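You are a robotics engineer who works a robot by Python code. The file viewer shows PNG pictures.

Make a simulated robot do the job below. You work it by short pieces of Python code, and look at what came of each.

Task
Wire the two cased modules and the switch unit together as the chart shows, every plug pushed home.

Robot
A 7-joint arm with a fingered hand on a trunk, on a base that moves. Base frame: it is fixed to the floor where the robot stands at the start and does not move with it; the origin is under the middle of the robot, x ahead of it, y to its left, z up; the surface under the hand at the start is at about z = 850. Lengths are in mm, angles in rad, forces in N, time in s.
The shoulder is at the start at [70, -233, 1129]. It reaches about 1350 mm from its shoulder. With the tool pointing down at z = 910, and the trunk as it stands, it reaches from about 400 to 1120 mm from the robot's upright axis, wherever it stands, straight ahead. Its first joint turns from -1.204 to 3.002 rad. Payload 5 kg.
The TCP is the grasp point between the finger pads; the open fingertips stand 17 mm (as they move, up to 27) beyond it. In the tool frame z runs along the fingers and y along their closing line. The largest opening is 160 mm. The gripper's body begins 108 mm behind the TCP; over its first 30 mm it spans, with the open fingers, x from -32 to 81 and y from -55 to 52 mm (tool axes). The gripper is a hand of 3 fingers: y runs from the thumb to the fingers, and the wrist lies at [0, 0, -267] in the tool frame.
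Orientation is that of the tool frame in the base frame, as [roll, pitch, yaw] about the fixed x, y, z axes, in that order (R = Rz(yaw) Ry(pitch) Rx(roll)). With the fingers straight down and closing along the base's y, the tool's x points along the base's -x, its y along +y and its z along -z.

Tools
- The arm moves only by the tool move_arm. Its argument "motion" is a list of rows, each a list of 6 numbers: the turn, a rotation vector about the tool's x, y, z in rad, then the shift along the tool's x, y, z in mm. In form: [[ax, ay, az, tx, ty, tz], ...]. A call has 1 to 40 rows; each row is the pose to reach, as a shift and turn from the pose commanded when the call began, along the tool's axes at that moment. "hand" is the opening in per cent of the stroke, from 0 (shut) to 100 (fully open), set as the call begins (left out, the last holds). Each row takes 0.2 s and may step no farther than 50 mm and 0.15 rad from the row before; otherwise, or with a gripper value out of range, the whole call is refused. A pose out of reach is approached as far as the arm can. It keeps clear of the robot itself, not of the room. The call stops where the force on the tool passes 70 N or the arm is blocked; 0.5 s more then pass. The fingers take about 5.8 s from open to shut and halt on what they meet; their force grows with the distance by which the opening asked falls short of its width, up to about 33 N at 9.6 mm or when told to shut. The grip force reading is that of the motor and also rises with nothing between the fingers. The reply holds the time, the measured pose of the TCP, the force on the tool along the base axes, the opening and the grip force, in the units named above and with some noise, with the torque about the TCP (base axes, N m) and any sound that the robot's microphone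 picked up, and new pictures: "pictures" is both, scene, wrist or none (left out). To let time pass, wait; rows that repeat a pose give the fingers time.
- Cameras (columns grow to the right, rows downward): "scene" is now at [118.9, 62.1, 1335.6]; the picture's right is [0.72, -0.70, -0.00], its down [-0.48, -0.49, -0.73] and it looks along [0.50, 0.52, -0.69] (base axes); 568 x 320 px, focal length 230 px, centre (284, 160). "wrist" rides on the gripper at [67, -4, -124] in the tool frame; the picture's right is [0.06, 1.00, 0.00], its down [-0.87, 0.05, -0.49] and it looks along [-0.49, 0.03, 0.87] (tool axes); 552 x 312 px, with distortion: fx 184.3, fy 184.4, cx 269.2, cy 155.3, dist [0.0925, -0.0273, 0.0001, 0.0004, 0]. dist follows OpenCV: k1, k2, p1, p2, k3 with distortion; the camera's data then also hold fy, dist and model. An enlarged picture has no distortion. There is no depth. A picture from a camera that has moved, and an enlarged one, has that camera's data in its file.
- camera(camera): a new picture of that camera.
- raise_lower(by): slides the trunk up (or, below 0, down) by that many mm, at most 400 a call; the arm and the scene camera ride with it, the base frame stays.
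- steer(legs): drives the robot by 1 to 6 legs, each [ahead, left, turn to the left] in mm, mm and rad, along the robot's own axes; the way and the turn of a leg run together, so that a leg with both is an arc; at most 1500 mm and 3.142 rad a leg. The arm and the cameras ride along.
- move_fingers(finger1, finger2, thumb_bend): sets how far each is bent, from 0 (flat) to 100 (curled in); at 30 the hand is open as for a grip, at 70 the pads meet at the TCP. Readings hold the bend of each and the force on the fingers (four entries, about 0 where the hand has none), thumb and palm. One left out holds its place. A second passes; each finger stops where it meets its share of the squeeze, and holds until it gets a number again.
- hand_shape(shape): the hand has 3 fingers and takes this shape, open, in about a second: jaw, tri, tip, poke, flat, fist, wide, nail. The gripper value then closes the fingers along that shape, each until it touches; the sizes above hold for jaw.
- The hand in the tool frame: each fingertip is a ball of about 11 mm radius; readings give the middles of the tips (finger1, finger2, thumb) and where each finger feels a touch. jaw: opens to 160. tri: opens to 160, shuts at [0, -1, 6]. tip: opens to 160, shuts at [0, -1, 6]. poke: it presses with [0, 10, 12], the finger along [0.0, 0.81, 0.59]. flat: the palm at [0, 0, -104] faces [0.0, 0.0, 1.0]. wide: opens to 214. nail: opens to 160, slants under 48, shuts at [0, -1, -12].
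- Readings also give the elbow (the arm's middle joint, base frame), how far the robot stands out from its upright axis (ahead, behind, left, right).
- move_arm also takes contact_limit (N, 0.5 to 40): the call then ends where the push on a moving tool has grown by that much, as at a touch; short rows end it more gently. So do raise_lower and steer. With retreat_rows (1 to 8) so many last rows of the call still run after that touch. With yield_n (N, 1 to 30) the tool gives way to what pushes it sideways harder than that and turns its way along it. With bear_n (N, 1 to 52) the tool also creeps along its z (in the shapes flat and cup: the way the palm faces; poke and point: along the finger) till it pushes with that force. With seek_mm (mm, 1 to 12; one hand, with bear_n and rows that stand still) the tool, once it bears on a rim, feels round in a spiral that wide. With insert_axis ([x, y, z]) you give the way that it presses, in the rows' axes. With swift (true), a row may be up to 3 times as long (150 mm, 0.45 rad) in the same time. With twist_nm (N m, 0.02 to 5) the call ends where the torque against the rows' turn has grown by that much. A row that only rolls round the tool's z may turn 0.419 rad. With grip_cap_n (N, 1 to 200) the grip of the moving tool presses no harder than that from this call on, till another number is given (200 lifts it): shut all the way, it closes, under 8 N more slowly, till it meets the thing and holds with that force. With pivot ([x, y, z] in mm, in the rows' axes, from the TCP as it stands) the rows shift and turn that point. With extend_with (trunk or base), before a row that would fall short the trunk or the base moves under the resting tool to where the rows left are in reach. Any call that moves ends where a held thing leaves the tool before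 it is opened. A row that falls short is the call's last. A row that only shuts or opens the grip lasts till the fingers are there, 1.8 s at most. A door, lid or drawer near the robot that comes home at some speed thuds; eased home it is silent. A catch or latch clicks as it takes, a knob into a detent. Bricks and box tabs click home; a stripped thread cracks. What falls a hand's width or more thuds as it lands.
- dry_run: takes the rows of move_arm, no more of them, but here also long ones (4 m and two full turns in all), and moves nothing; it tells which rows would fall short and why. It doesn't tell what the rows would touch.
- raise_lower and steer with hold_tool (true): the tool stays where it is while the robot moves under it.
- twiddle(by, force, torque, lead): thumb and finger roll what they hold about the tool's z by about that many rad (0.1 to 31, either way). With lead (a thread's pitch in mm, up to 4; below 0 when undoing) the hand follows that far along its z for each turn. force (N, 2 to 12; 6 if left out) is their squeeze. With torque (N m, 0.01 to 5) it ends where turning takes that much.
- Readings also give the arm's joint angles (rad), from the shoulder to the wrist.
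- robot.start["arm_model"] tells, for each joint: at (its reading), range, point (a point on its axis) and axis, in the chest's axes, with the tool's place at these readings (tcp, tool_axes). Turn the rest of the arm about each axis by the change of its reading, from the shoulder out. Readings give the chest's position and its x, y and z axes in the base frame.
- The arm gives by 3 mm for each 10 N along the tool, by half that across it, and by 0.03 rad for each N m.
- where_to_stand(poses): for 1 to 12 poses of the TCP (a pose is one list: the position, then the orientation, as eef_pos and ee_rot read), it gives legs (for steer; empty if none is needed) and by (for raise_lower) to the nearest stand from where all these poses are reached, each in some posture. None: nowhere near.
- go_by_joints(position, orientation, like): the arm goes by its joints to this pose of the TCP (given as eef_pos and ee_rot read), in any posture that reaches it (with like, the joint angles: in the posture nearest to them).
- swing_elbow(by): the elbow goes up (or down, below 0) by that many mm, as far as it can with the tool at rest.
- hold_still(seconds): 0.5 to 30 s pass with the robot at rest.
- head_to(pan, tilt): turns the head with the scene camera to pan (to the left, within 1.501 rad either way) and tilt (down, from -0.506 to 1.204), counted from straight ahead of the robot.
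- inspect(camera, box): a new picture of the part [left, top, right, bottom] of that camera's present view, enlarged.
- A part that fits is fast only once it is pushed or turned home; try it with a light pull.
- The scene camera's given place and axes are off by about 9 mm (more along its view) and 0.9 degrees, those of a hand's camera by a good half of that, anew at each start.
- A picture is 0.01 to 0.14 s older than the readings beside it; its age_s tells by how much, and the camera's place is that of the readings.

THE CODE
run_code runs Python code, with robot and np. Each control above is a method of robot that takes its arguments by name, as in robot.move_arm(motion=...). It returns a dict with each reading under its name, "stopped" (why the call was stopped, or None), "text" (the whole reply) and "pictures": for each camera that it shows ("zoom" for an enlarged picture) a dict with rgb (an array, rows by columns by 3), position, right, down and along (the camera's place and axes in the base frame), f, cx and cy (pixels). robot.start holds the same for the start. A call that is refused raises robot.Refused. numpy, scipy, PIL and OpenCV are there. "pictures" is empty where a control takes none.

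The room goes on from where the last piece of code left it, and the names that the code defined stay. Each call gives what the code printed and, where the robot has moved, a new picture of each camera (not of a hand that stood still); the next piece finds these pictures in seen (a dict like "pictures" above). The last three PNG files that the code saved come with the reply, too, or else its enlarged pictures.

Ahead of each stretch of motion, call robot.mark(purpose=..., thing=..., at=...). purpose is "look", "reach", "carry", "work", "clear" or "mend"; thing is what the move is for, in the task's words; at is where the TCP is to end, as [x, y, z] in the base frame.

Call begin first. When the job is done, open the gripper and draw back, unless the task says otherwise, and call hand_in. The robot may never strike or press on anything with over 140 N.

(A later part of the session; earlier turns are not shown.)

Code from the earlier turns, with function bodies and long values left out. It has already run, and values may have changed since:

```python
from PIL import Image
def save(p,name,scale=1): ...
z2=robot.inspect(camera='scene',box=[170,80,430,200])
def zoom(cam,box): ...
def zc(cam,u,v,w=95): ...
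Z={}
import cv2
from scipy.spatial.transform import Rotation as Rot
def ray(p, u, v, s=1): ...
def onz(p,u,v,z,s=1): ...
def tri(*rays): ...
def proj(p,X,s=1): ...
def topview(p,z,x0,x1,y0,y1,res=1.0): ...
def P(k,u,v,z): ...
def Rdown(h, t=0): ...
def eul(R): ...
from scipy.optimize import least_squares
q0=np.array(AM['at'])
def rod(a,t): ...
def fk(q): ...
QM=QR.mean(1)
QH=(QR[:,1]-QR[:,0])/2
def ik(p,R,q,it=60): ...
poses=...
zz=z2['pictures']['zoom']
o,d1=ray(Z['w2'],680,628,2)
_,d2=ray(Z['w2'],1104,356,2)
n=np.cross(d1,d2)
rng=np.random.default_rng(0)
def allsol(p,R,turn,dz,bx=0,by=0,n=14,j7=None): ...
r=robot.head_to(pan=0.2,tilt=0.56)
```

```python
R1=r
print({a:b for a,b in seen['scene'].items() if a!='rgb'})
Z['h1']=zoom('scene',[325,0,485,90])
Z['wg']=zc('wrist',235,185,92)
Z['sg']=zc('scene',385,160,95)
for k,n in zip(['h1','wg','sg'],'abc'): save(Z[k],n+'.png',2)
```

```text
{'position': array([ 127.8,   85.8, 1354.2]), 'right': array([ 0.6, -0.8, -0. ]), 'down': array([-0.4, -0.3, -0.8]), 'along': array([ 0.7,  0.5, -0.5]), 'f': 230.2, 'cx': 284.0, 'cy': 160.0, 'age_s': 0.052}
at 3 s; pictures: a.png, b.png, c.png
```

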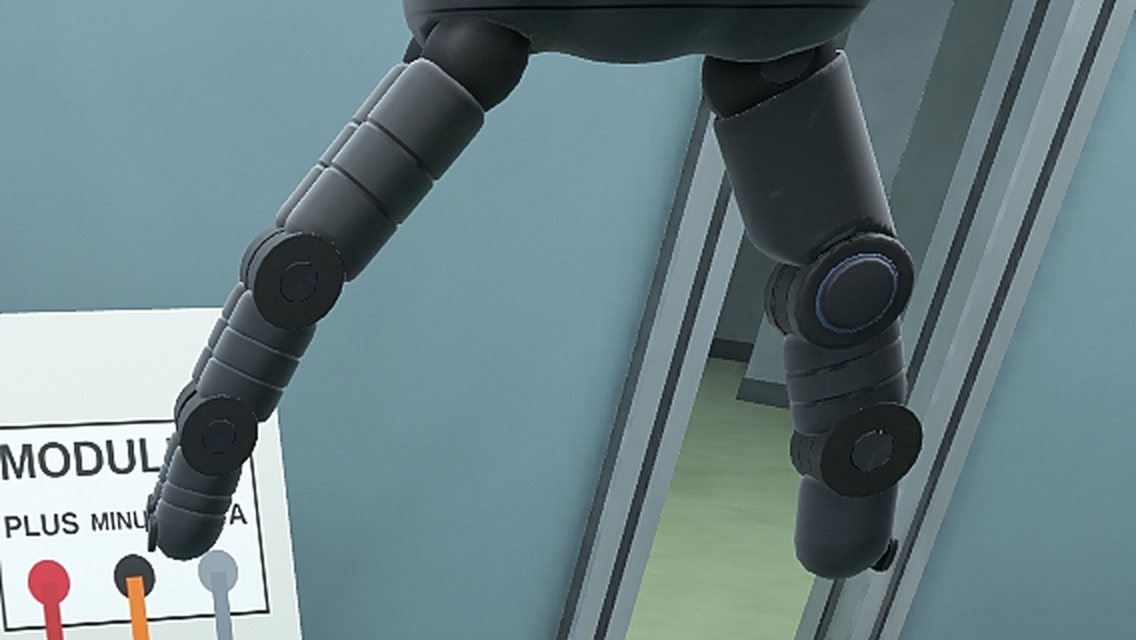

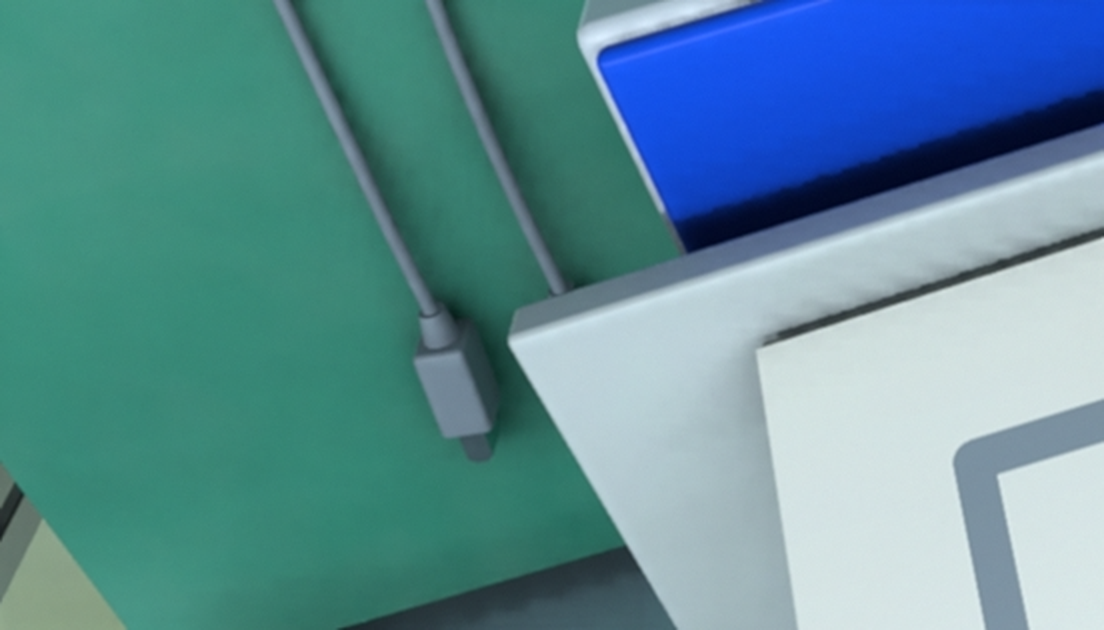

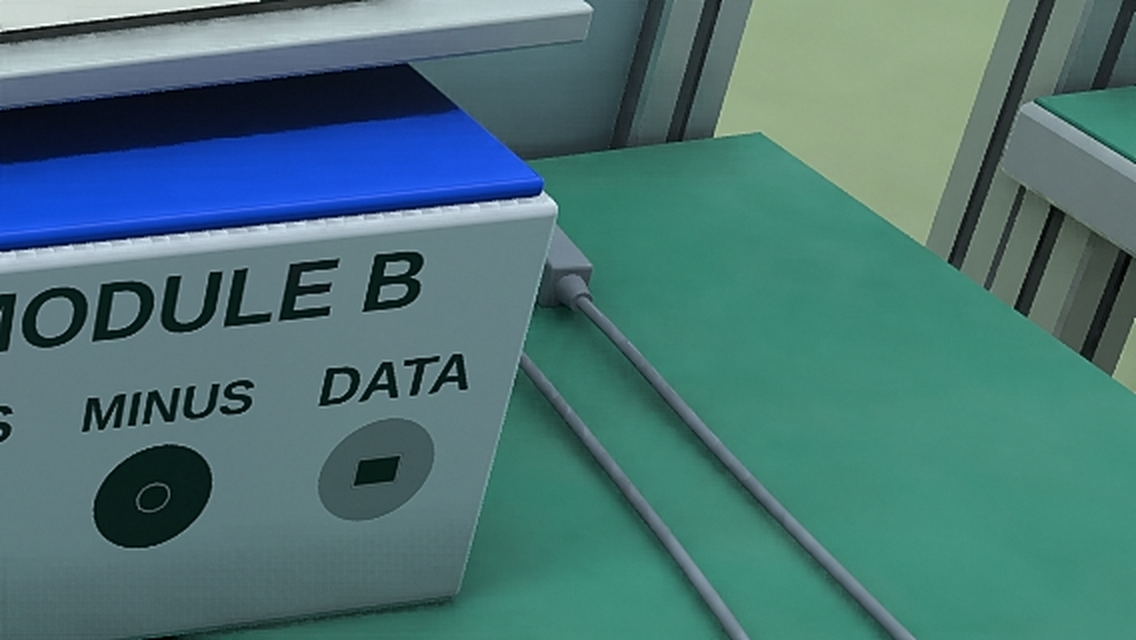

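```python
Z['w4']=zoom('wrist',[205,0,365,95])
Z['w5']=zoom('wrist',[230,80,420,190])
Z['w6']=zoom('wrist',[380,0,540,100])
for k,n in zip(['w4','w5','w6'],'abc'): save(Z[k],n+'.png',2)
for k in ['w4','w5','w6']: print({a:(np.round(b,4).tolist() if hasattr(b,'shape') else b) for a,b in Z[k].items() if a!='rgb'})
print(robot.camera(camera='wrist')['text'])
```

```text
{'position': [602.5, 184.7, 1395.9], 'right': [-0.5213, 0.8534, 0.0023], 'down': [0.7435, 0.4528, 0.4921], 'along': [0.419, 0.2582, -0.8706], 'f': 647.8, 'cx': 223.3, 'cy': 520.2, 'age_s': 0.021}
{'position': [602.5, 184.7, 1395.9], 'right': [-0.5213, 0.8534, 0.0023], 'down': [0.7435, 0.4528, 0.4921], 'along': [0.419, 0.2582, -0.8706], 'f': 534.7, 'cx': 123.7, 'cy': 214.5, 'age_s': 0.021}
{'position': [602.5, 184.7, 1395.9], 'right': [-0.5213, 0.8534, 0.0023], 'down': [0.7435, 0.4528, 0.4921], 'along': [0.419, 0.2582, -0.8706], 'f': 608.3, 'cx': -317.6, 'cy': 483.8, 'age_s': 0.021}
taken
at 3 s; pictures: a.png, b.png, c.png
```

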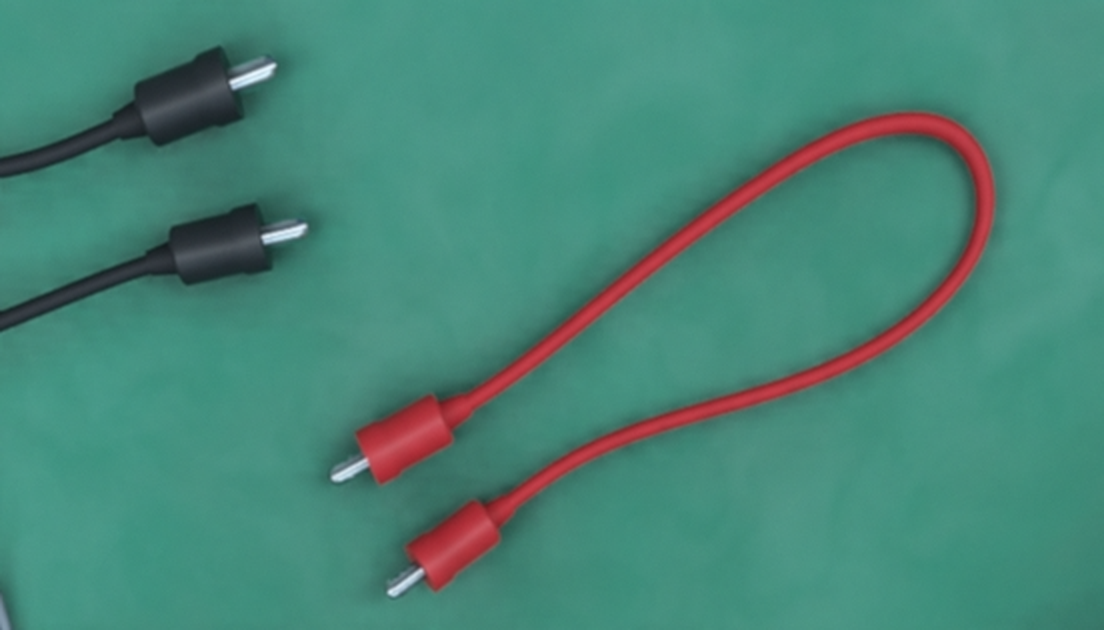

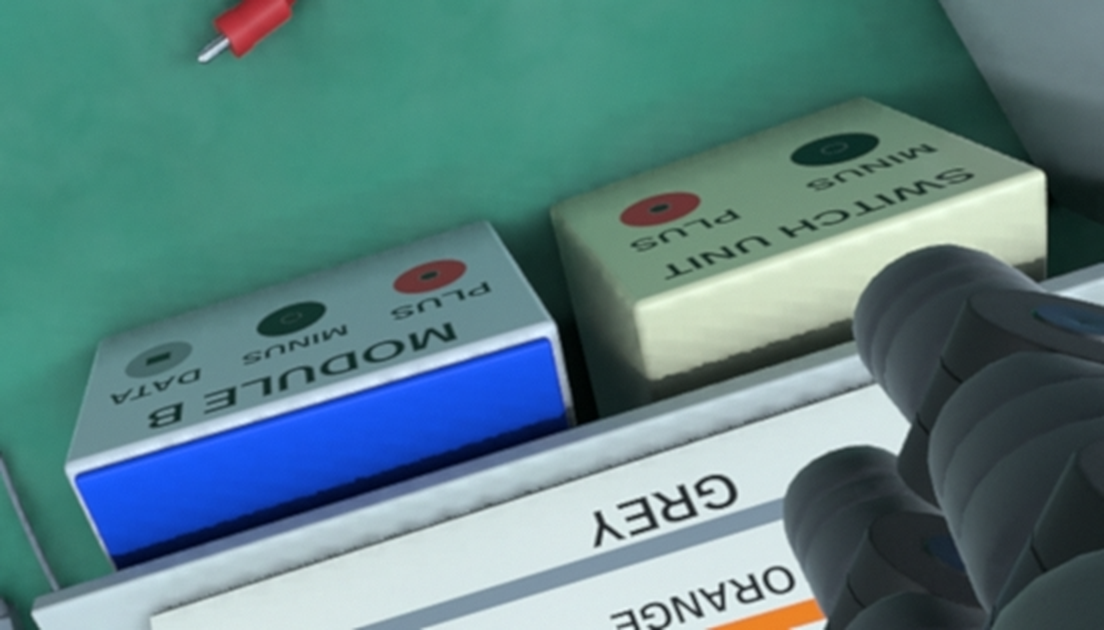

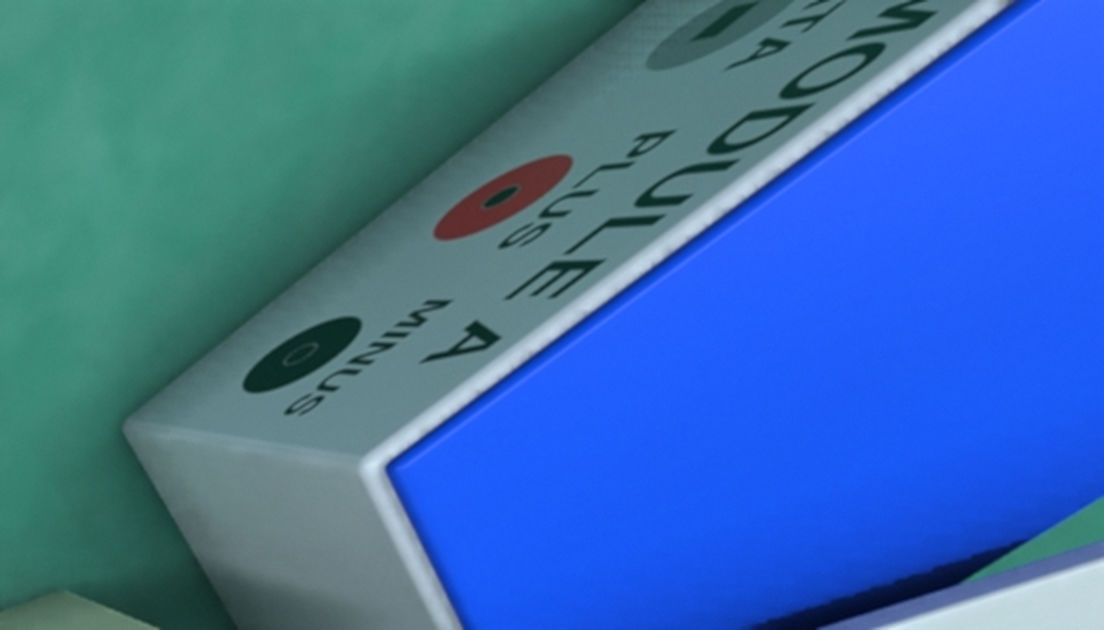

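```python
Z['A2']=zc('scene',217,215,110)
Z['SB2']=zc('scene',320,172,135)
Z['RK2']=zc('scene',380,232,110)
for k,n in zip(['A2','SB2','RK2'],'abc'): save(Z[k],n+'.png',2)
```

```text
at 3 s; pictures: a.png, b.png, c.png
```

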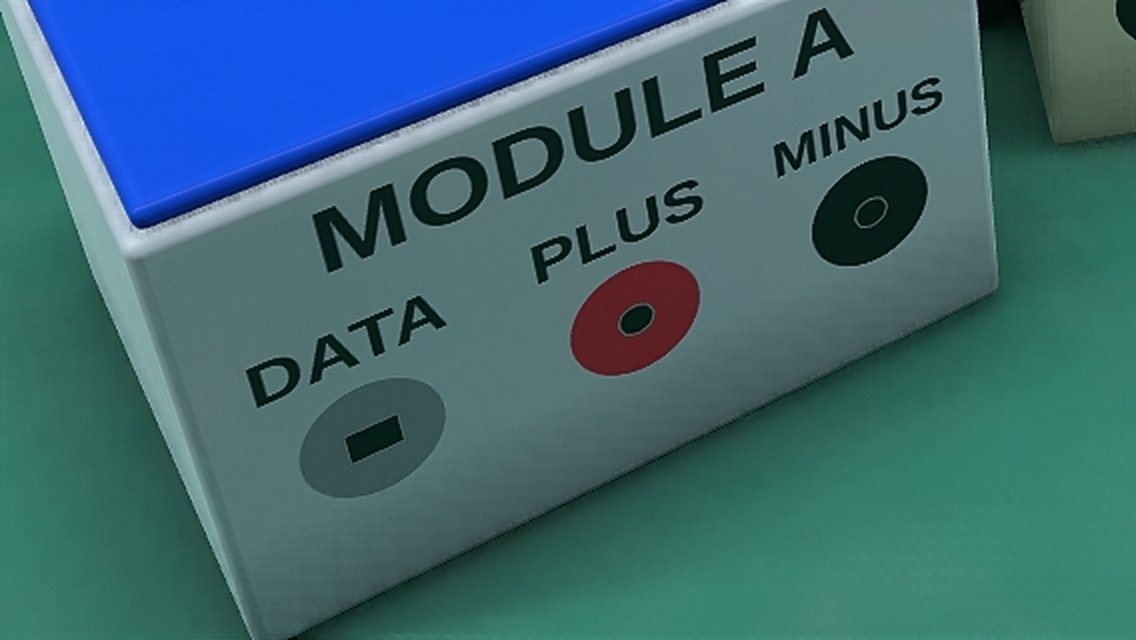

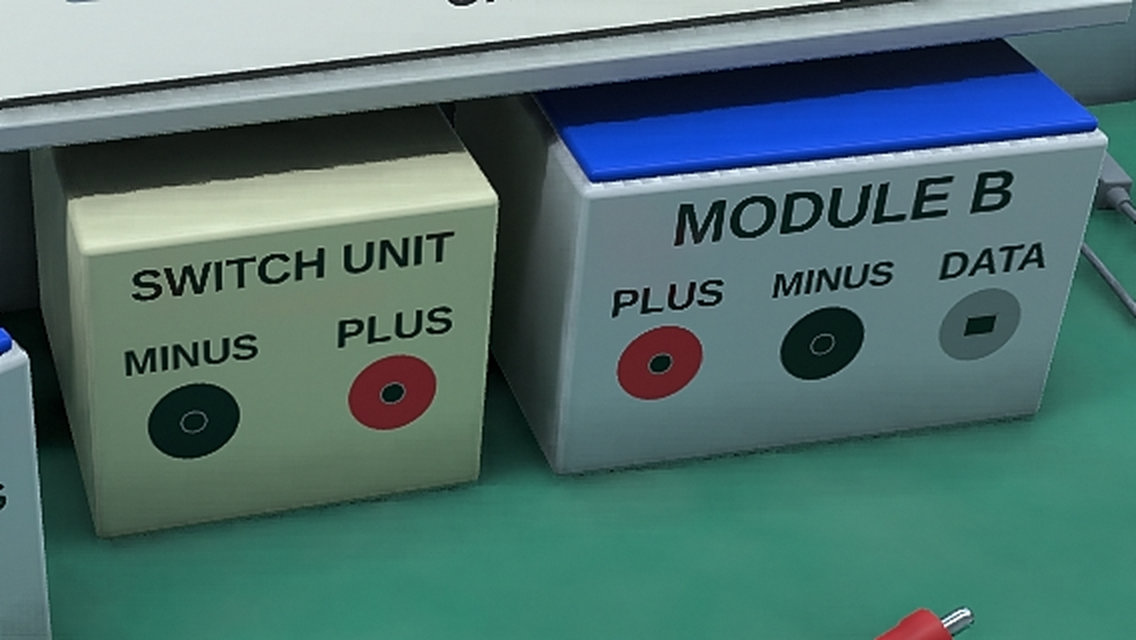

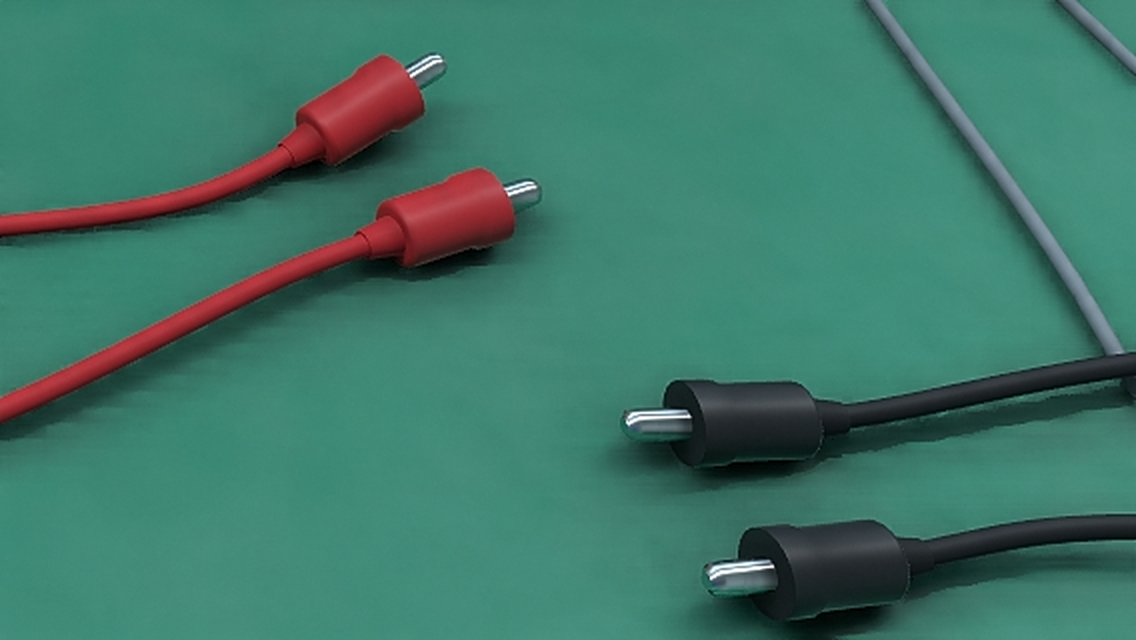

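```python
OBS=[]  # (view, cam, pic, name, u, v, sigma px) in picture px
def add(view,cam,p,d,s=2,sig=1.0):
    for n,(u,v) in d.items(): OBS.append((view,cam,p,n,u/s,v/s,sig))
add('s0','scene',Z['A'],{'AD':(374,451.5),'A+':(618,365.5),'A-':(844,285.5)})
add('s0','scene',Z['S'],{'S-':(420,434),'S+':(707,412.5)})
add('s0','scene',Z['B'],{'B+':(265,444.5),'B-':(510,432.5),'BD':(751,421)})
add('s0','scene',Z['R'],{'r1t':(637,202),'r2t':(729,352)},sig=2.5)
add('s0','scene',Z['K'],{'k1t':(120,266),'k2t':(168,392)},sig=2.5)
add('w0','wrist',Z['w2'],{'S-':(1035,102),'S+':(855,235),'B+':(637,386),'B-':(515,471)})
add('w0','wrist',Z['w1'],{'r1t':(748,503),'r2t':(674,443),'k1t':(623,274),'k2t':(578,176)},sig=1.5)
add('w1','wrist',Z['w4'],{'r1t':(388,594),'r2t':(331,478),'k1t':(308,227),'k2t':(277,64)},sig=1.5)
add('w1','wrist',Z['w5'],{'S-':(834,149),'S+':(659,208.5),'B+':(429,276),'B-':(291,317),'BD':(158,358)})
add('w1','wrist',Z['w6'],{'A-':(301,354),'A+':(501,197)})
add('s1','scene',Z['A2'],{'AD':(374,438.5),'A+':(636.5,319),'A-':(870.5,212)})
add('s1','scene',Z['SB2'],{'S-':(194,421),'S+':(393,393),'B+':(660,363.5),'B-':(822,343.5),'BD':(980,325)})
add('s1','scene',Z['RK2'],{'r1t':(444,62),'r2t':(542,190),'k1t':(622,425),'k2t':(703,579)},sig=2.5)
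TIPS=[] # (view,cam,pic,world point,u,v,sig)
def TR(r): return np.array(r['eef_pos'],float),Rot.from_euler('xyz',r['ee_rot']).as_matrix()
CAL={'scene':np.zeros(6),'wrist':np.zeros(6)}
def camRT(p):
    M=np.stack([p['right'],p['down'],p['along']],1).astype(float);U,_,Vt=np.linalg.svd(M);return U@Vt,np.array(p['position'],float)
def corr(p,cam,e=None,dv=None):
    e=CAL[cam] if e is None else e
    if dv is not None: e=e+dv
    R,t=camRT(p);t=t+R@e[:3];R=R@Rot.from_rotvec(e[3:]).as_matrix()
    q=dict(p);q.update(position=t,right=R[:,0],down=R[:,1],along=R[:,2]);return q
SOCK=['AD','A+','A-','S-','S+','B+','B-','BD']
PTS={};DV={}
def BA(verbose=True):
    names=sorted({o[3] for o in OBS});views=sorted({o[0] for o in OBS}|{o[0] for o in TIPS})
    for n in names:
        if n not in PTS: PTS[n]=tri(*[ray(corr(o[2],o[1]),o[4],o[5]) for o in OBS if o[3]==n])[0]
    sc=np.array([1,1,1,1e-3,1e-3,1e-3])
    x0=np.r_[CAL['scene']/sc,CAL['wrist']/sc,np.concatenate([DV.get(v,np.zeros(6))/sc for v in views]),np.concatenate([PTS[n] for n in names])]
    ALL=OBS+TIPS;N=len(OBS)
    RT=[camRT(o[2]) for o in ALL];Rs=np.array([a for a,b in RT]);ts=np.array([b for a,b in RT])
    ci=np.array([o[1]=='wrist' for o in ALL]).astype(int);vi=np.array([views.index(o[0]) for o in ALL]);pi=np.array([names.index(o[3]) for o in OBS])
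    K=np.array([[o[2]['f'],o[2]['cx'],o[2]['cy'],o[4],o[5],o[6]] for o in ALL]);FX=np.array([o[3] for o in TIPS]).reshape(-1,3)
    def un(x): return x[:12].reshape(2,6)*sc,x[12:12+6*len(views)].reshape(-1,6)*sc,x[12+6*len(views):].reshape(-1,3)
    def rep(x):
        c,dv,X=un(x);e=c[ci]+dv[vi];W=np.vstack([X[pi],FX])
        Y=np.einsum('nji,nj->ni',Rs,W-ts)-e[:,:3];Y=Rot.from_rotvec(-e[:,3:]).apply(Y)
        return Y[:,:2]/Y[:,2:]*K[:,:1]+K[:,1:3]-K[:,3:5]
    def f(x):
        c,dv,X=un(x);g=lambda n:X[names.index(n)]
        res=[(rep(x)/K[:,5:]).ravel(),c[0]/np.array([6,6,9,.01,.01,.01]),c[1]/np.array([3.5,3.5,5,.006,.006,.006]),(dv/np.array([.5,.5,.5,.0007,.0007,.0007])).ravel()]
        zs=np.array([g(n)[2] for n in SOCK]);res.append((zs-zs.mean())/0.15)
        res.append((g('AD')+g('A-')-2*g('A+'))/0.2);res.append((g('BD')+g('B+')-2*g('B-'))/0.2)
        res.append([(np.linalg.norm(g('AD')-g('A-'))-np.linalg.norm(g('BD')-g('B+')))/0.2])
        return np.concatenate(res)
    s=least_squares(f,x0,loss='soft_l1',f_scale=2)
    c,dv,X=un(s.x);CAL['scene'],CAL['wrist']=c
    sd=np.sqrt(np.diag(np.linalg.inv(s.jac.T@s.jac)))
    for v,d in zip(views,dv):DV[v]=d
    for n,x in zip(names,X):PTS[n]=x
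    if verbose:
        print('cost',s.cost,'n',2*len(ALL));print('scene',c[0]/sc,sd[:6]);print('wrist',c[1]/sc,sd[6:12])
        for n,x,e in zip(names,X,sd[12+6*len(views):].reshape(-1,3)):print(n,x,e)
        for o,e in zip(ALL,rep(s.x)):
            if np.abs(e).max()>2*o[6]:print('  out',o[0],o[3],e)
BA()
p1,Rt1=TR(R1)
def overlay(p,pts,name,s=2,rad=None):
    im=cv2.resize(np.asarray(p['rgb']).astype(np.uint8),None,fx=s,fy=s,interpolation=cv2.INTER_CUBIC)
    for uv in proj(p,np.array(pts),s):
        if np.all(np.abs(uv)<5000): cv2.circle(im,(int((uv[0]-.5)*16),int((uv[1]-.5)*16)),16,(255,255,0),-1,cv2.LINE_AA,4)
    if name: Image.fromarray(im).save(name)
    return im
def ball(p,c,r=11,n=40):
    d=c-p['position'];L=np.linalg.norm(d);d=d/L;a=np.cross(d,[0.3,0.5,0.8]);a/=np.linalg.norm(a);b=np.cross(d,a)
    t=np.linspace(0,2*np.pi,n,endpoint=False)[:,None];rr=r/np.sqrt(1-(r/L)**2)
    return np.vstack([c,c+rr*(np.cos(t)*a+np.sin(t)*b)])
tips=np.array([[15,90.1,6.7],[-15,90,6.5],[0,-92.3,4.9]])@Rt1.T+p1
Z['wt']=zoom('wrist',[60,100,220,190])
for k,cam,n in [('h1','scene','a'),('w5','wrist','b'),('wt','wrist','c')]:
    pc=corr(Z[k],cam);overlay(pc,np.vstack([ball(pc,t) for t in tips]),n+'.png')
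```

```text
cost 5.323753560136887 n 86
scene [ -0.5  -5.3 -11.1  10.9   5.    1.3] [3.1 3.5 3.  5.3 4.2 3. ]
wrist [-1.4 -0.6  2.3  3.9  4.  -4.5] [2.8 3.3 4.2 4.8 4.2 3.4]
A+ [374.1 503.8 900.1] [3.4 4.4 6.5]
A- [442.2 485.7 900.1] [3.8 4.4 6.5]
AD [306.  521.9 900.1] [3.2 4.6 6.5]
B+ [717.9 361.3 900.1] [5.4 4.  6.5]
B- [772.  316.1 900.1] [5.8 3.9 6.5]
BD [826.1 271.  900.1] [6.2 3.8 6.5]
S+ [633.5 433.9 900.1] [4.9 4.3 6.5]
S- [569.6 483.2 900.1] [4.5 4.5 6.5]
k1t [605.5 130.  856.7] [4.4 2.9 6.3]
k2t [570.9  99.2 858.1] [4.2 2.7 6.2]
r1t [695.7 215.8 866.3] [5.1 3.3 6.5]
r2t [672.3 176.  857.3] [4.9 3.2 6.4]
at 3 s; pictures: a.png, b.png, c.png
```

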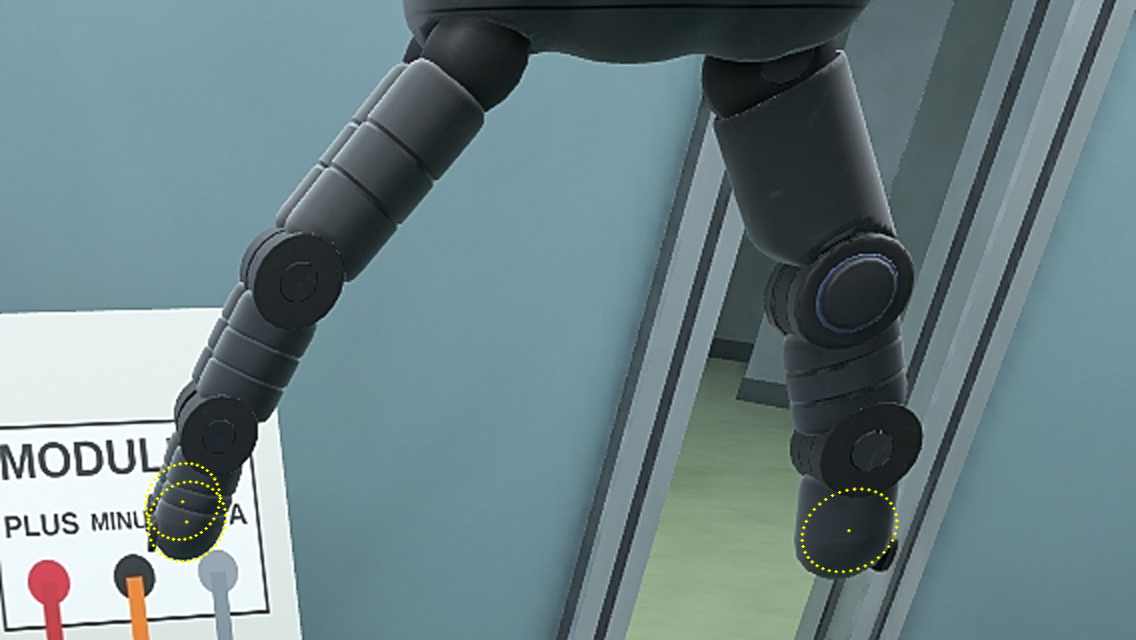

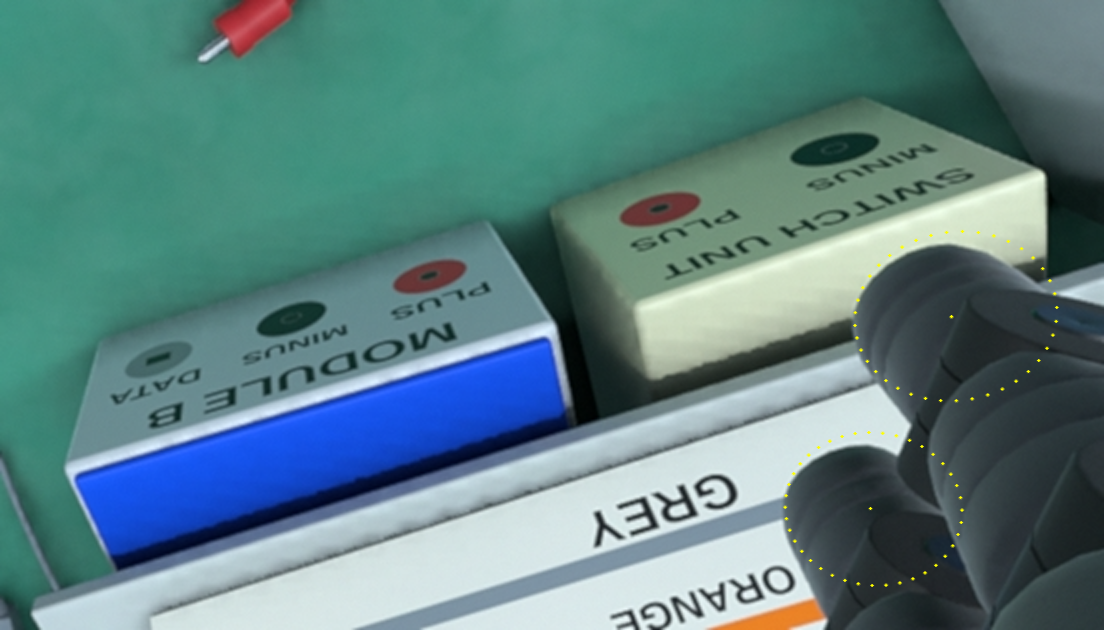

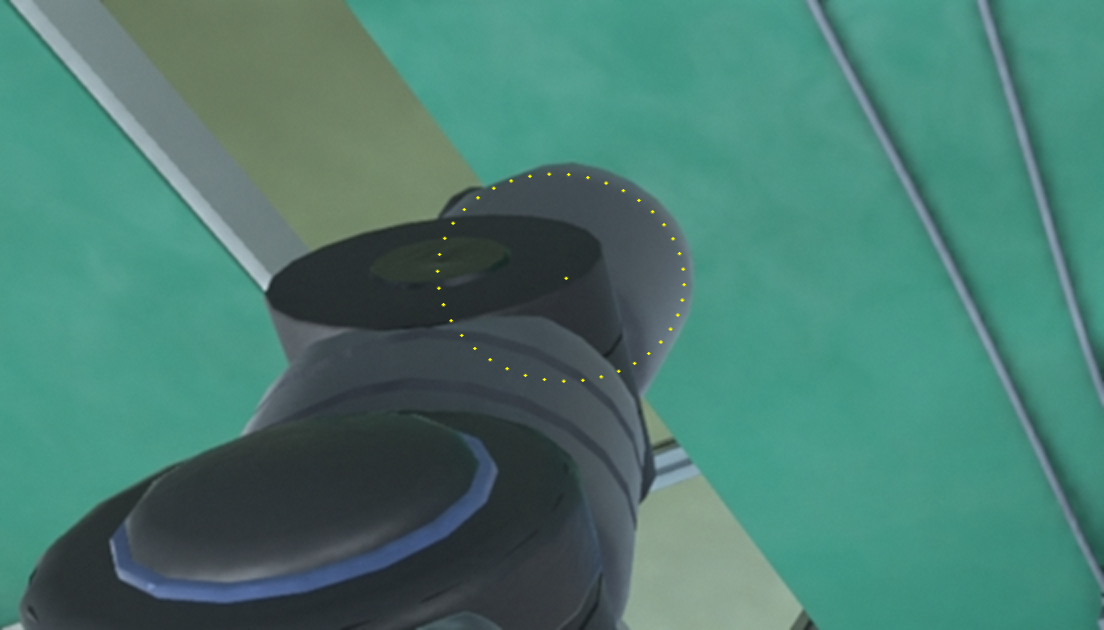

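```python
for view,cam,k,i,uv,sg in [('s1','scene','h1',0,(189,524),1.5),('s1','scene','h1',2,(848,531),1.5),('w1','wrist','w5',0,(948,322),2.5),('w1','wrist','w5',1,(868,514),2.5),('w1','wrist','wt',2,(564,275),2.5)]:
    TIPS.append((view,cam,Z[k],tips[i],uv[0]/2,uv[1]/2,sg))
BA()
def profile(d):
    Lp,rp,rc,lc,rb,Lb,r1,r2,Ls=d
    a=np.linspace(0,np.pi/2,5)
    return np.array([(Lp-rp+rp*np.cos(t),rp*np.sin(t)) for t in a]+[(0,rp),(0,rc),(-lc,rc),(-lc-1.5,rb),(-Lb+1.5,rb),(-Lb,rb-1.5),(-Lb,r1),(-Lb-Ls,r2),(-Lb-Ls,2.9),(-Lb-Ls-4,2.9),(-Lb-Ls-4,0)])
DIM=np.array([17,4,11,7,10,33,5.5,3.5,11.])
def axisv(h,e): h,e=np.radians([h,e]);return np.array([np.cos(h)*np.cos(e),np.sin(h)*np.cos(e),np.sin(e)])
def sil(p,pose,dim=None,n=48):
    # silhouette polygons (convex pieces) of round plug; pose = shoulder xyz, heading, elevation
    pr=profile(DIM if dim is None else dim);d=axisv(*pose[3:5]);a=np.cross(d,[0,0,1.]);a/=np.linalg.norm(a);b=np.cross(a,d)
    t=np.linspace(0,2*np.pi,n,endpoint=False)[:,None];C=np.cos(t)*a+np.sin(t)*b
    out=[]
    for idx in [range(0,6),range(6,9),range(8,11),range(11,13),range(13,15)]:
        uv=proj(p,np.vstack([pose[:3]+pr[i,0]*d+pr[i,1]*C for i in idx]))
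        h=cv2.convexHull(uv.astype(np.float32),returnPoints=False)[:,0];out.append(uv[h])
    return out
def sdist(polys,Q):
    D=[]
    for P_ in polys:
        E=np.roll(P_,-1,0)-P_;L=np.linalg.norm(E,axis=1);k=L>1e-6;N=np.stack([E[k,1],-E[k,0]],1)/L[k,None]
        if ((P_.mean(0)-P_[k])*N).sum(1).mean()>0:N=-N
        D.append((Q@N.T-(P_[k]*N).sum(1)).max(1))
    return np.min(D,0)
def contour(p,thr=0.13):
    im=cv2.GaussianBlur(np.asarray(p['rgb']).astype(np.float32),(0,0),0.6);im=cv2.resize(im,None,fx=3,fy=3,interpolation=cv2.INTER_LINEAR)
    g=(im[...,1]-im[...,0]+3)/(im[...,1]+im[...,0]+6)
    m=(g<thr).astype(np.uint8)
    cs,_=cv2.findContours(m,cv2.RETR_EXTERNAL,cv2.CHAIN_APPROX_NONE)
    Q=(np.vstack([c[::3,0] for c in cs if len(c)>60])+0.5)/3
    H,W=p['rgb'].shape[:2]
    return Q[(Q[:,0]>1)&(Q[:,1]>1)&(Q[:,0]<W-1)&(Q[:,1]<H-1)]
def fitplug(pose,views,thr=0.13,gates=(4,2,1.2),sf=None,prior=None):
    sf=sf or sil;pose=np.array(pose,float);Qs=[contour(p,thr) for p in views]
    for g in gates:
        sel=[]
        for p,Q in zip(views,Qs):
            k=p['f']/((pose[:3]-p['position'])@p['along']);sel.append((p,Q[np.abs(sdist(sf(p,pose),Q))<g*k],k))
        def f(x):
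            r=[sdist(sf(p,x),Q)/k/0.3 for p,Q,k in sel]
            if prior: r.append(prior(x))
            return np.concatenate(r)
        s=least_squares(f,pose,loss='cauchy',diff_step=None);pose=s.x
    return pose,np.median(np.abs(s.fun))*0.3
def drawsil(p,poses_,s=2,sf=None,im=None):
    sf=sf or sil
    if im is None: im=cv2.resize(np.asarray(p['rgb']).astype(np.uint8),None,fx=s,fy=s,interpolation=cv2.INTER_CUBIC)
    for pose in poses_:
        for P_ in sf(p,np.array(pose,float)): cv2.polylines(im,[np.int32((P_*s-.5)*16)],True,(255,255,0),1,cv2.LINE_AA,4)
    return im
def cv(k,view): 
    cam='scene' if view[0]=='s' else 'wrist'
    return corr(Z[k],cam,dv=DV.get(view))
VR=[cv('R','s0'),cv('RK2','s1'),cv('w4','w1'),cv('w1','w0')];VK=[cv('K','s0')]+VR[1:]
PL={}
for n,h,e,V in [('r1',-18,10,VR),('r2',-31,0,VR),('k1',132,0,VK),('k2',136,0,VK)]:
    PL[n],e=fitplug(np.r_[PTS[n+'t']-17*axisv(h,e),h,e],V,thr=0.05 if n[0]=='r' else .2);print(n,PL[n],e)
VO=[cv('O','s0')]
for n,uv in [('o1',(700,236)),('o2',(584,424))]:
    PL[n],e=fitplug(np.r_[onz(VO[0],*uv,PL['r2'][2],2),-65,0],VO,thr=0.0,prior=lambda x:np.full(30,(x[2]-PL['r2'][2])/0.5));print(n,PL[n],e)
# dims
items=[('r1',VR,.05),('r2',VR,.05),('o1',VO,0.),('o2',VO,0.)];sel=[]
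for i,(n,V,thr) in enumerate(items):
    for p in V:
        Q=contour(p,thr);k=p['f']/((PL[n][:3]-p['position'])@p['along']);Q=Q[np.abs(sdist(sil(p,PL[n]),Q))<2*k]
        Q=Q[sdist(sil(p,PL[n])[:1],Q)>1.5*k]
        sel.append((i,p,Q,k))
def f(x):
    d=np.r_[DIM[:2],x[:7]];ps=x[7:].reshape(-1,5)
    return np.concatenate([sdist(sil(p,ps[i],d),Q)/k/.3 for i,p,Q,k in sel])
s=least_squares(f,np.r_[DIM[2:],np.concatenate([PL[n] for n,_,_ in items])],loss='cauchy')
DIM[2:]=s.x[:7];print(DIM)
for (n,_,_),ps in zip(items,s.x[7:].reshape(-1,5)):PL[n]=ps;print(n,ps)
Image.fromarray(drawsil(VO[0],[PL['o1'],PL['o2']])).save('a.png')
Image.fromarray(drawsil(VR[1],[PL[n] for n in['r1','r2','k1','k2']])).save('b.png')
Image.fromarray(drawsil(VR[2],[PL[n] for n in['r1','r2','k1','k2']])).save('c.png')
```

```text
cost 6.437236983405383 n 96
scene [ -0.8  -5.1 -11.9  11.2   4.6   0.6] [2.1 2.3 1.7 4.5 3.4 1.9]
wrist [-1.3 -0.6  2.1  4.5  5.5 -5.8] [0.9 0.9 0.7 4.2 3.3 2. ]
A+ [373.  503.2 901. ] [1.5 2.  2.5]
A- [441.1 485.2 901. ] [1.5 1.9 2.5]
AD [304.9 521.2 901. ] [1.5 2.2 2.5]
B+ [716.7 361.3 901. ] [2.  1.7 2.5]
B- [770.8 316.2 901. ] [2.2 1.6 2.5]
BD [824.9 271.2 901. ] [2.4 1.5 2.5]
S+ [632.3 433.8 901. ] [1.8 1.9 2.5]
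S- [568.4 482.9 901. ] [1.7 2.  2.5]
k1t [604.8 130.1 857.3] [1.7 1.4 2.4]
k2t [570.3  99.2 858.7] [1.7 1.4 2.3]
r1t [694.8 215.9 867. ] [2.  1.5 2.5]
r2t [671.5 176.2 858. ] [1.9 1.5 2.5]
r1 [681.1 222.8 862.5 -24.9  15.1] 0.3162863902000016
r2 [658.9 185.6 855.6 -30.7  -0.1] 0.2812357080741163
k1 [615.8 116.3 855.8 132.4   0.6] 0.2557595469712049
k2 [582.6  86.2 858.4 135.5   1.4] 0.3074926597332983
o1 [217.4 333.1 855.6 -65.1   1.2] 0.30522608972889026
o2 [179.9 317.2 855.6 -66.7   4.3] 0.2113176427907739
[17.   4.  10.6  8.4  9.8 32.7  6.2  3.  16.1]
r1 [681.2 222.7 862.5 -24.6  14.4]
r2 [658.9 185.3 856.2 -31.3   1.5]
o1 [217.3 334.3 854.  -67.3   5.6]
o2 [181.  320.  850.1 -66.6   4.2]
at 3 s; pictures: a.png, b.png, c.png
```

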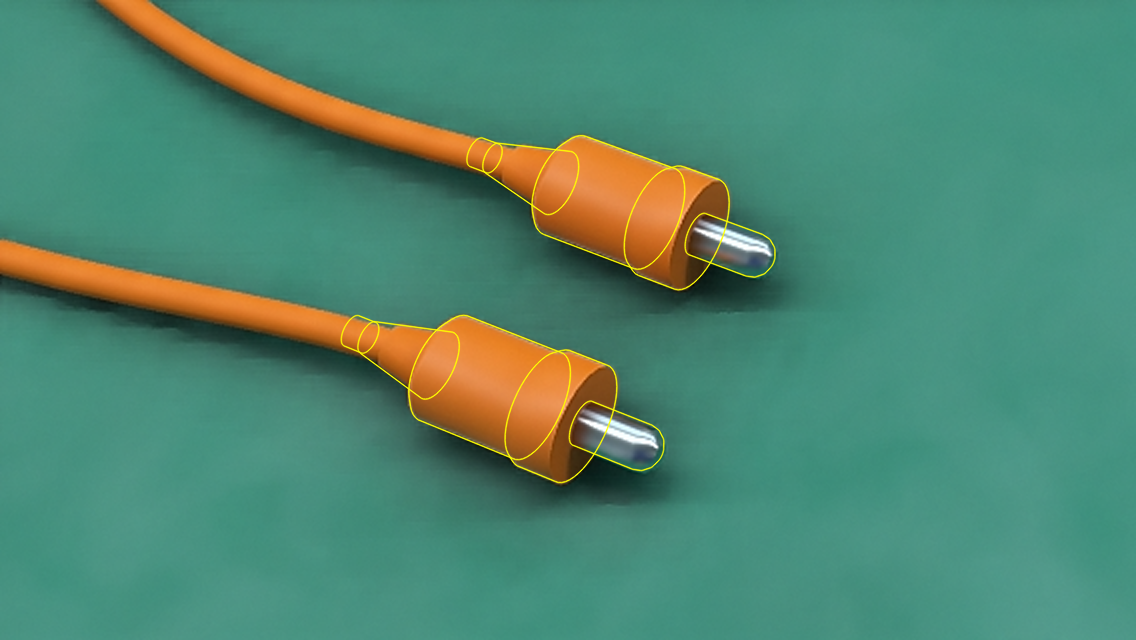

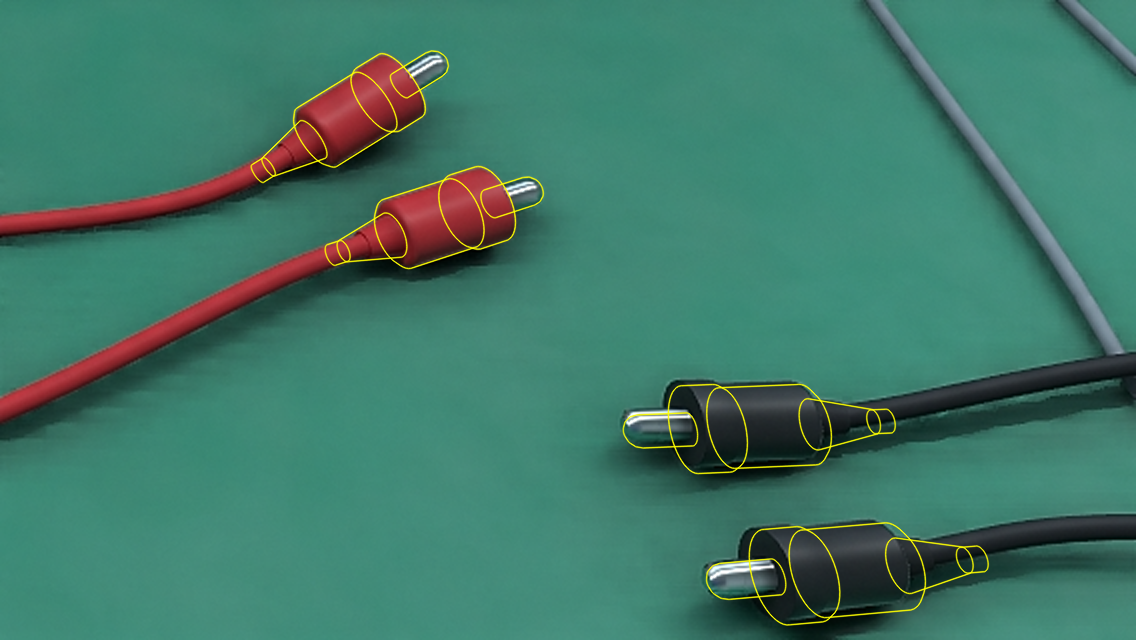

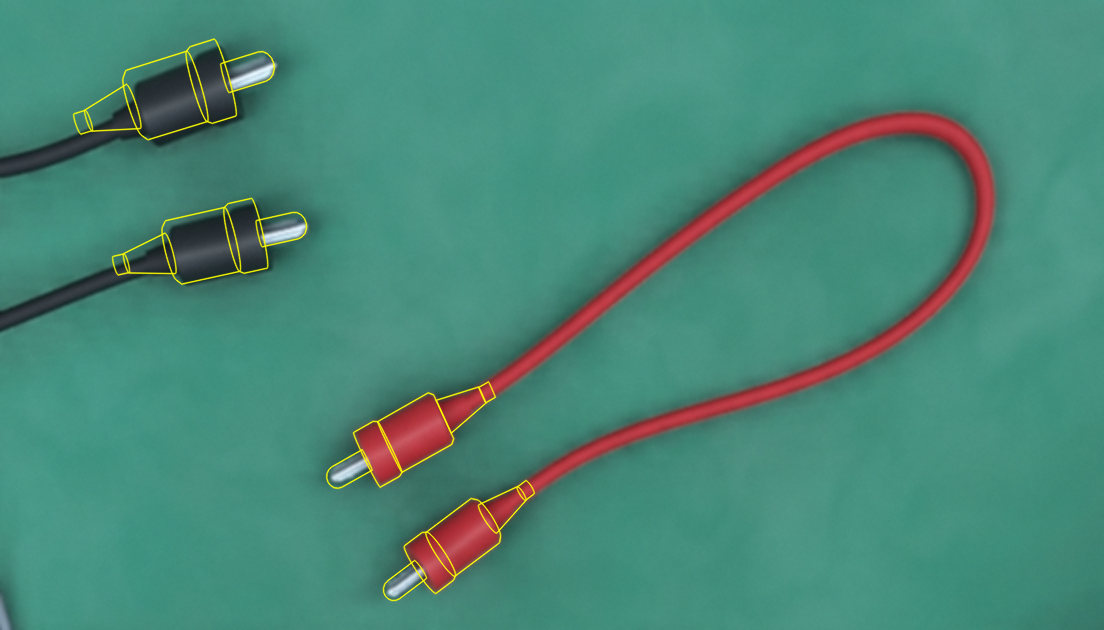

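```python
DIM[:]=[17,3.8,10.6,8.4,9.8,32.7,5.6,3.7,11]
robot.mark(purpose='reach',thing='red lead, first plug',at=[640,196,864])
r=robot.hand_shape(shape='tip')
print(r['text'])
save(zoom('scene',[325,0,485,90]),'a.png',2)
```

```text
time_s: 4.1
eef_pos: [657.6, 219.2, 1271.2]
ee_rot: [3.14, -0.002, -2.656]
force: [0.2, 0.5, 0.5]
ft_torque: [0.01, -0.01, -0.01]
finger_gap: 160.2
grasp_force: 0.0
shape: tip
bend: [30.0, 30.0, 30.0]
finger forces: [0.0, 0.1, 0.0, 0.0, 0.0, 0.1]
fingertips: [[15.0, 90.0, 6.6], [-15.1, 89.7, 5.7], [-0.1, -92.3, 4.9]]
joint angles: [2.644, 0.358, -2.152, 1.641, -1.461, 0.96, 1.028]
elbow: [491.9, -193.5, 1590.8]
trunk travel left (down, up): [-519.0, 421.0]
robot x, y, heading: [1.1, -2.9, 0.484]
stands out: [750.0, 280.0, 280.0, 501.0]
chest position: [4.8, -1.9, 1129.1]
chest axes: [[0.8842, 0.467, -0.0037], [-0.467, 0.8843, 0.0028], [0.0046, -0.0008, 1.0]]
head pan, tilt: [0.202, 0.562]
at 4 s; pictures: scene, wrist, a.png
```

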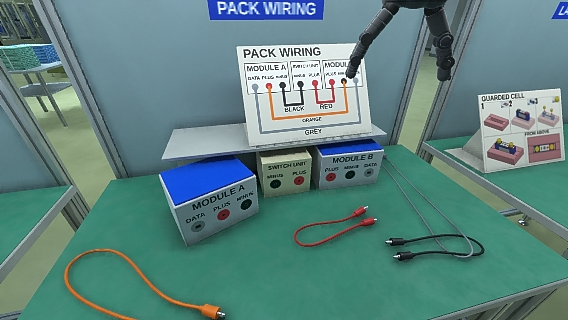

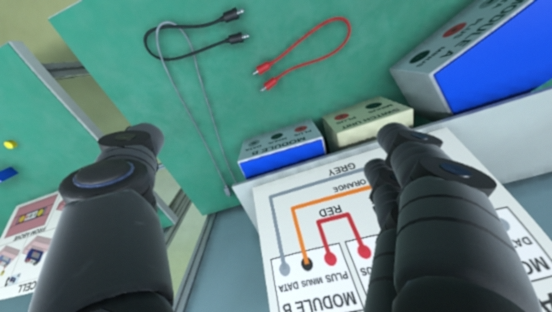

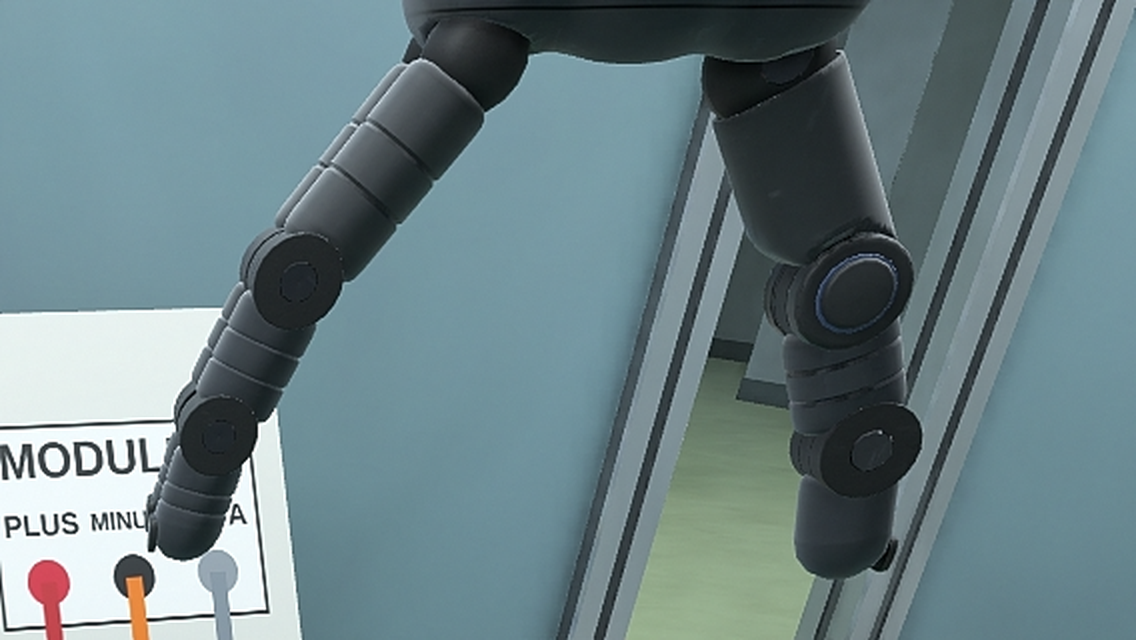

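```python
from scipy.interpolate import PchipInterpolator
LAST=r
KEYS=['time_s','eef_pos','force','ft_torque','finger_gap','grasp_force','finger forces','fingertips','joint angles']
def hte(R):
    # heading, lean-back, side roll (deg) of a tool rotation
    a=Rot.from_matrix(R@np.diag([-1.,1,-1])).as_euler('ZYX',degrees=True);return np.array([a[0],-a[1],a[2]])
def Rh(h,t=0,ro=0): return Rot.from_euler('ZYX',[h,-t,ro],degrees=True).as_matrix()@np.diag([-1.,1,-1])
SKIP=('shape','elbow','trunk travel','robot x','stands out','chest','head pan','ee_rot')
def show(r):
    print(' | '.join(l for l in r['text'].split('\n') if not l.startswith(SKIP)),'| hte',hte(TR(r)[1]),'| stopped',r['stopped'])
def rows_for(wps,v=35,w=0.12,nmin=2,start=None):
    p0,R0=start or TR(LAST);W=[np.r_[p0,hte(R0)]]
    for p,a in wps:
        a=np.array(list(np.atleast_1d(a))+[0,0],float)[:3]
        a[0]=W[-1][3]+(a[0]-W[-1][3]+180)%360-180;W.append(np.r_[p,a])
    W=np.array(W);D=np.diff(W,axis=0)
    seg=np.maximum(np.maximum(np.linalg.norm(D[:,:3],axis=1)/v,np.radians(np.linalg.norm(D[:,3:],axis=1))/w),1e-3)
    T=np.r_[0,np.cumsum(seg)];F=PchipInterpolator(T,W)
    n=max(nmin,int(np.ceil(T[-1]*1.3))+1)
    while True:
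        u=np.arange(1,n+1)/n;u=0.45*u+0.55*(3*u*u-2*u**3);X=F(u*T[-1])
        rows=np.array([np.r_[Rot.from_matrix(R0.T@Rh(*x[3:])).as_rotvec(),R0.T@(x[:3]-p0)] for x in X])
        A=np.vstack([np.zeros(6),rows]);RR=Rot.from_rotvec(A[:,:3])
        if np.linalg.norm(np.diff(A[:,3:],axis=0),axis=1).max()<49 and (RR[:-1].inv()*RR[1:]).magnitude().max()<0.147:break
        n+=1
    return rows.tolist()
def go(wps,v=35,w=0.12,nmin=2,check=True,**kw):
    global LAST
    rows=rows_for(wps,v,w,nmin)
    if check:
        d=robot.dry_run(motion=rows);print('dry:',len(rows),d['text'][:300])
        if 'short' in d['text'] and not d['text'].lower().startswith(('no row','all')): raise Exception('dry run fails')
    LAST=robot.move_arm(motion=rows,**kw);show(LAST);return LAST
rows=rows_for([([638,198,935],-24)],nmin=20)
print(robot.dry_run(motion=rows))
r=go([([638,198,935],-24)],nmin=20,hand=22)
```

```text
{'stopped': None, 'text': 'every row is in reach\nfingertips at the last pose, as now bent (base frame): [[661.0, 286.0, 930.0], [688.0, 274.0, 931.0], [600.0, 113.0, 932.0]]', 'every row is in reach': '', 'fingertips at the last pose, as now bent (base frame)': [[661.0, 286.0, 930.0], [688.0, 274.0, 931.0], [600.0, 113.0, 932.0]], 'pictures': {}}
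dry: 20 every row is in reach
fingertips at the last pose, as now bent (base frame): [[661.0, 286.0, 930.0], [688.0, 274.0, 931.0], [600.0, 113.0, 932.0]]
time_s: 9.1 | eef_pos: [638.9, 199.1, 936.5] | force: [-0.4, -0.7, -0.6] | ft_torque: [0.01, 0.01, -0.01] | finger_gap: 35.7 | grasp_force: 0.1 | bend: [61.0, 61.0, 61.0] | finger forces: [0.0, 0.0, 0.1, 0.0, 0.0, 0.0] | fingertips: [[15.5, 28.5, 5.8], [-15.4, 28.2, 5.4], [0.7, -29.9, 5.0]] | joint angles: [2.267, 0.529, -2.119, 2.077, -1.145, 0.431, 2.377] | joints allow a turn about the tool's z of: [0.524, -5.411] | hte [-23.7   0.1   0.1] | stopped None
at 9 s; pictures: scene, wrist
```

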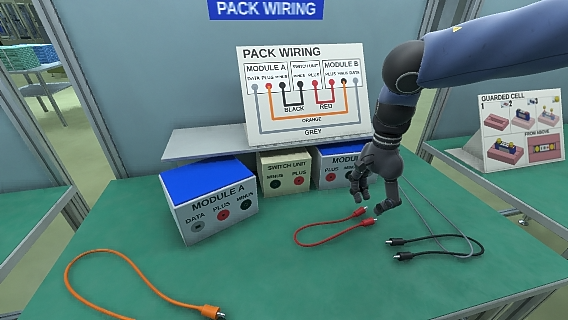

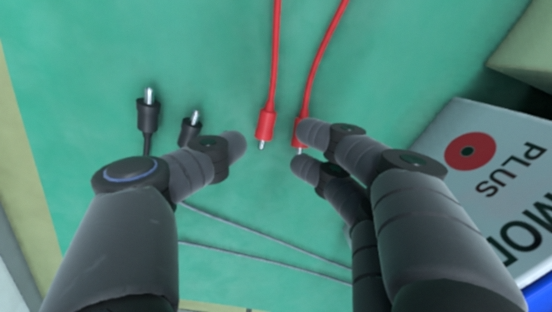

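```python
R2=r
Z['h2']=zc('scene',375,190,130)
Z['w7']=zoom('wrist',[130,70,340,190])
Z['w8']=zoom('wrist',[420,60,552,200])
for k,n in zip(['h2','w7','w8'],'abc'): save(Z[k],n+'.png',2)
for k in ['h1','h2']:print(Z[k]['position'],Z[k]['along']*1000,Z[k]['right']*1000)
for rr,k in [(robot.start,'w1'),(R1,'w4'),(R2,'w7')]:
    p,R=TR(rr);Rc,tc=camRT(Z[k]);print(R.T@(tc-p),(R.T@Rc*1000).ravel())
```

```text
[ 127.8   85.8 1354.2] [ 650.7  538.2 -535.7] [ 635.7 -772.    -3.5]
[ 128.7   85.6 1354.7] [ 650.4  538.2 -536. ] [ 635.6 -772.    -4. ]
[  67.2   -3.7 -122.9] [  63.8 -869.3 -490.1  998.    55.4   31.7   -0.4 -491.1  871.1]
[  65.1   -4.6 -124.6] [  62.7 -867.9 -492.8  998.    54.2   31.4   -0.6 -493.8  869.6]
[  68.1   -5.2 -124. ] [  60.4 -869.1 -491.   998.2   53.2   28.7    1.2 -491.8  870.7]
at 9 s; pictures: a.png, b.png, c.png
```

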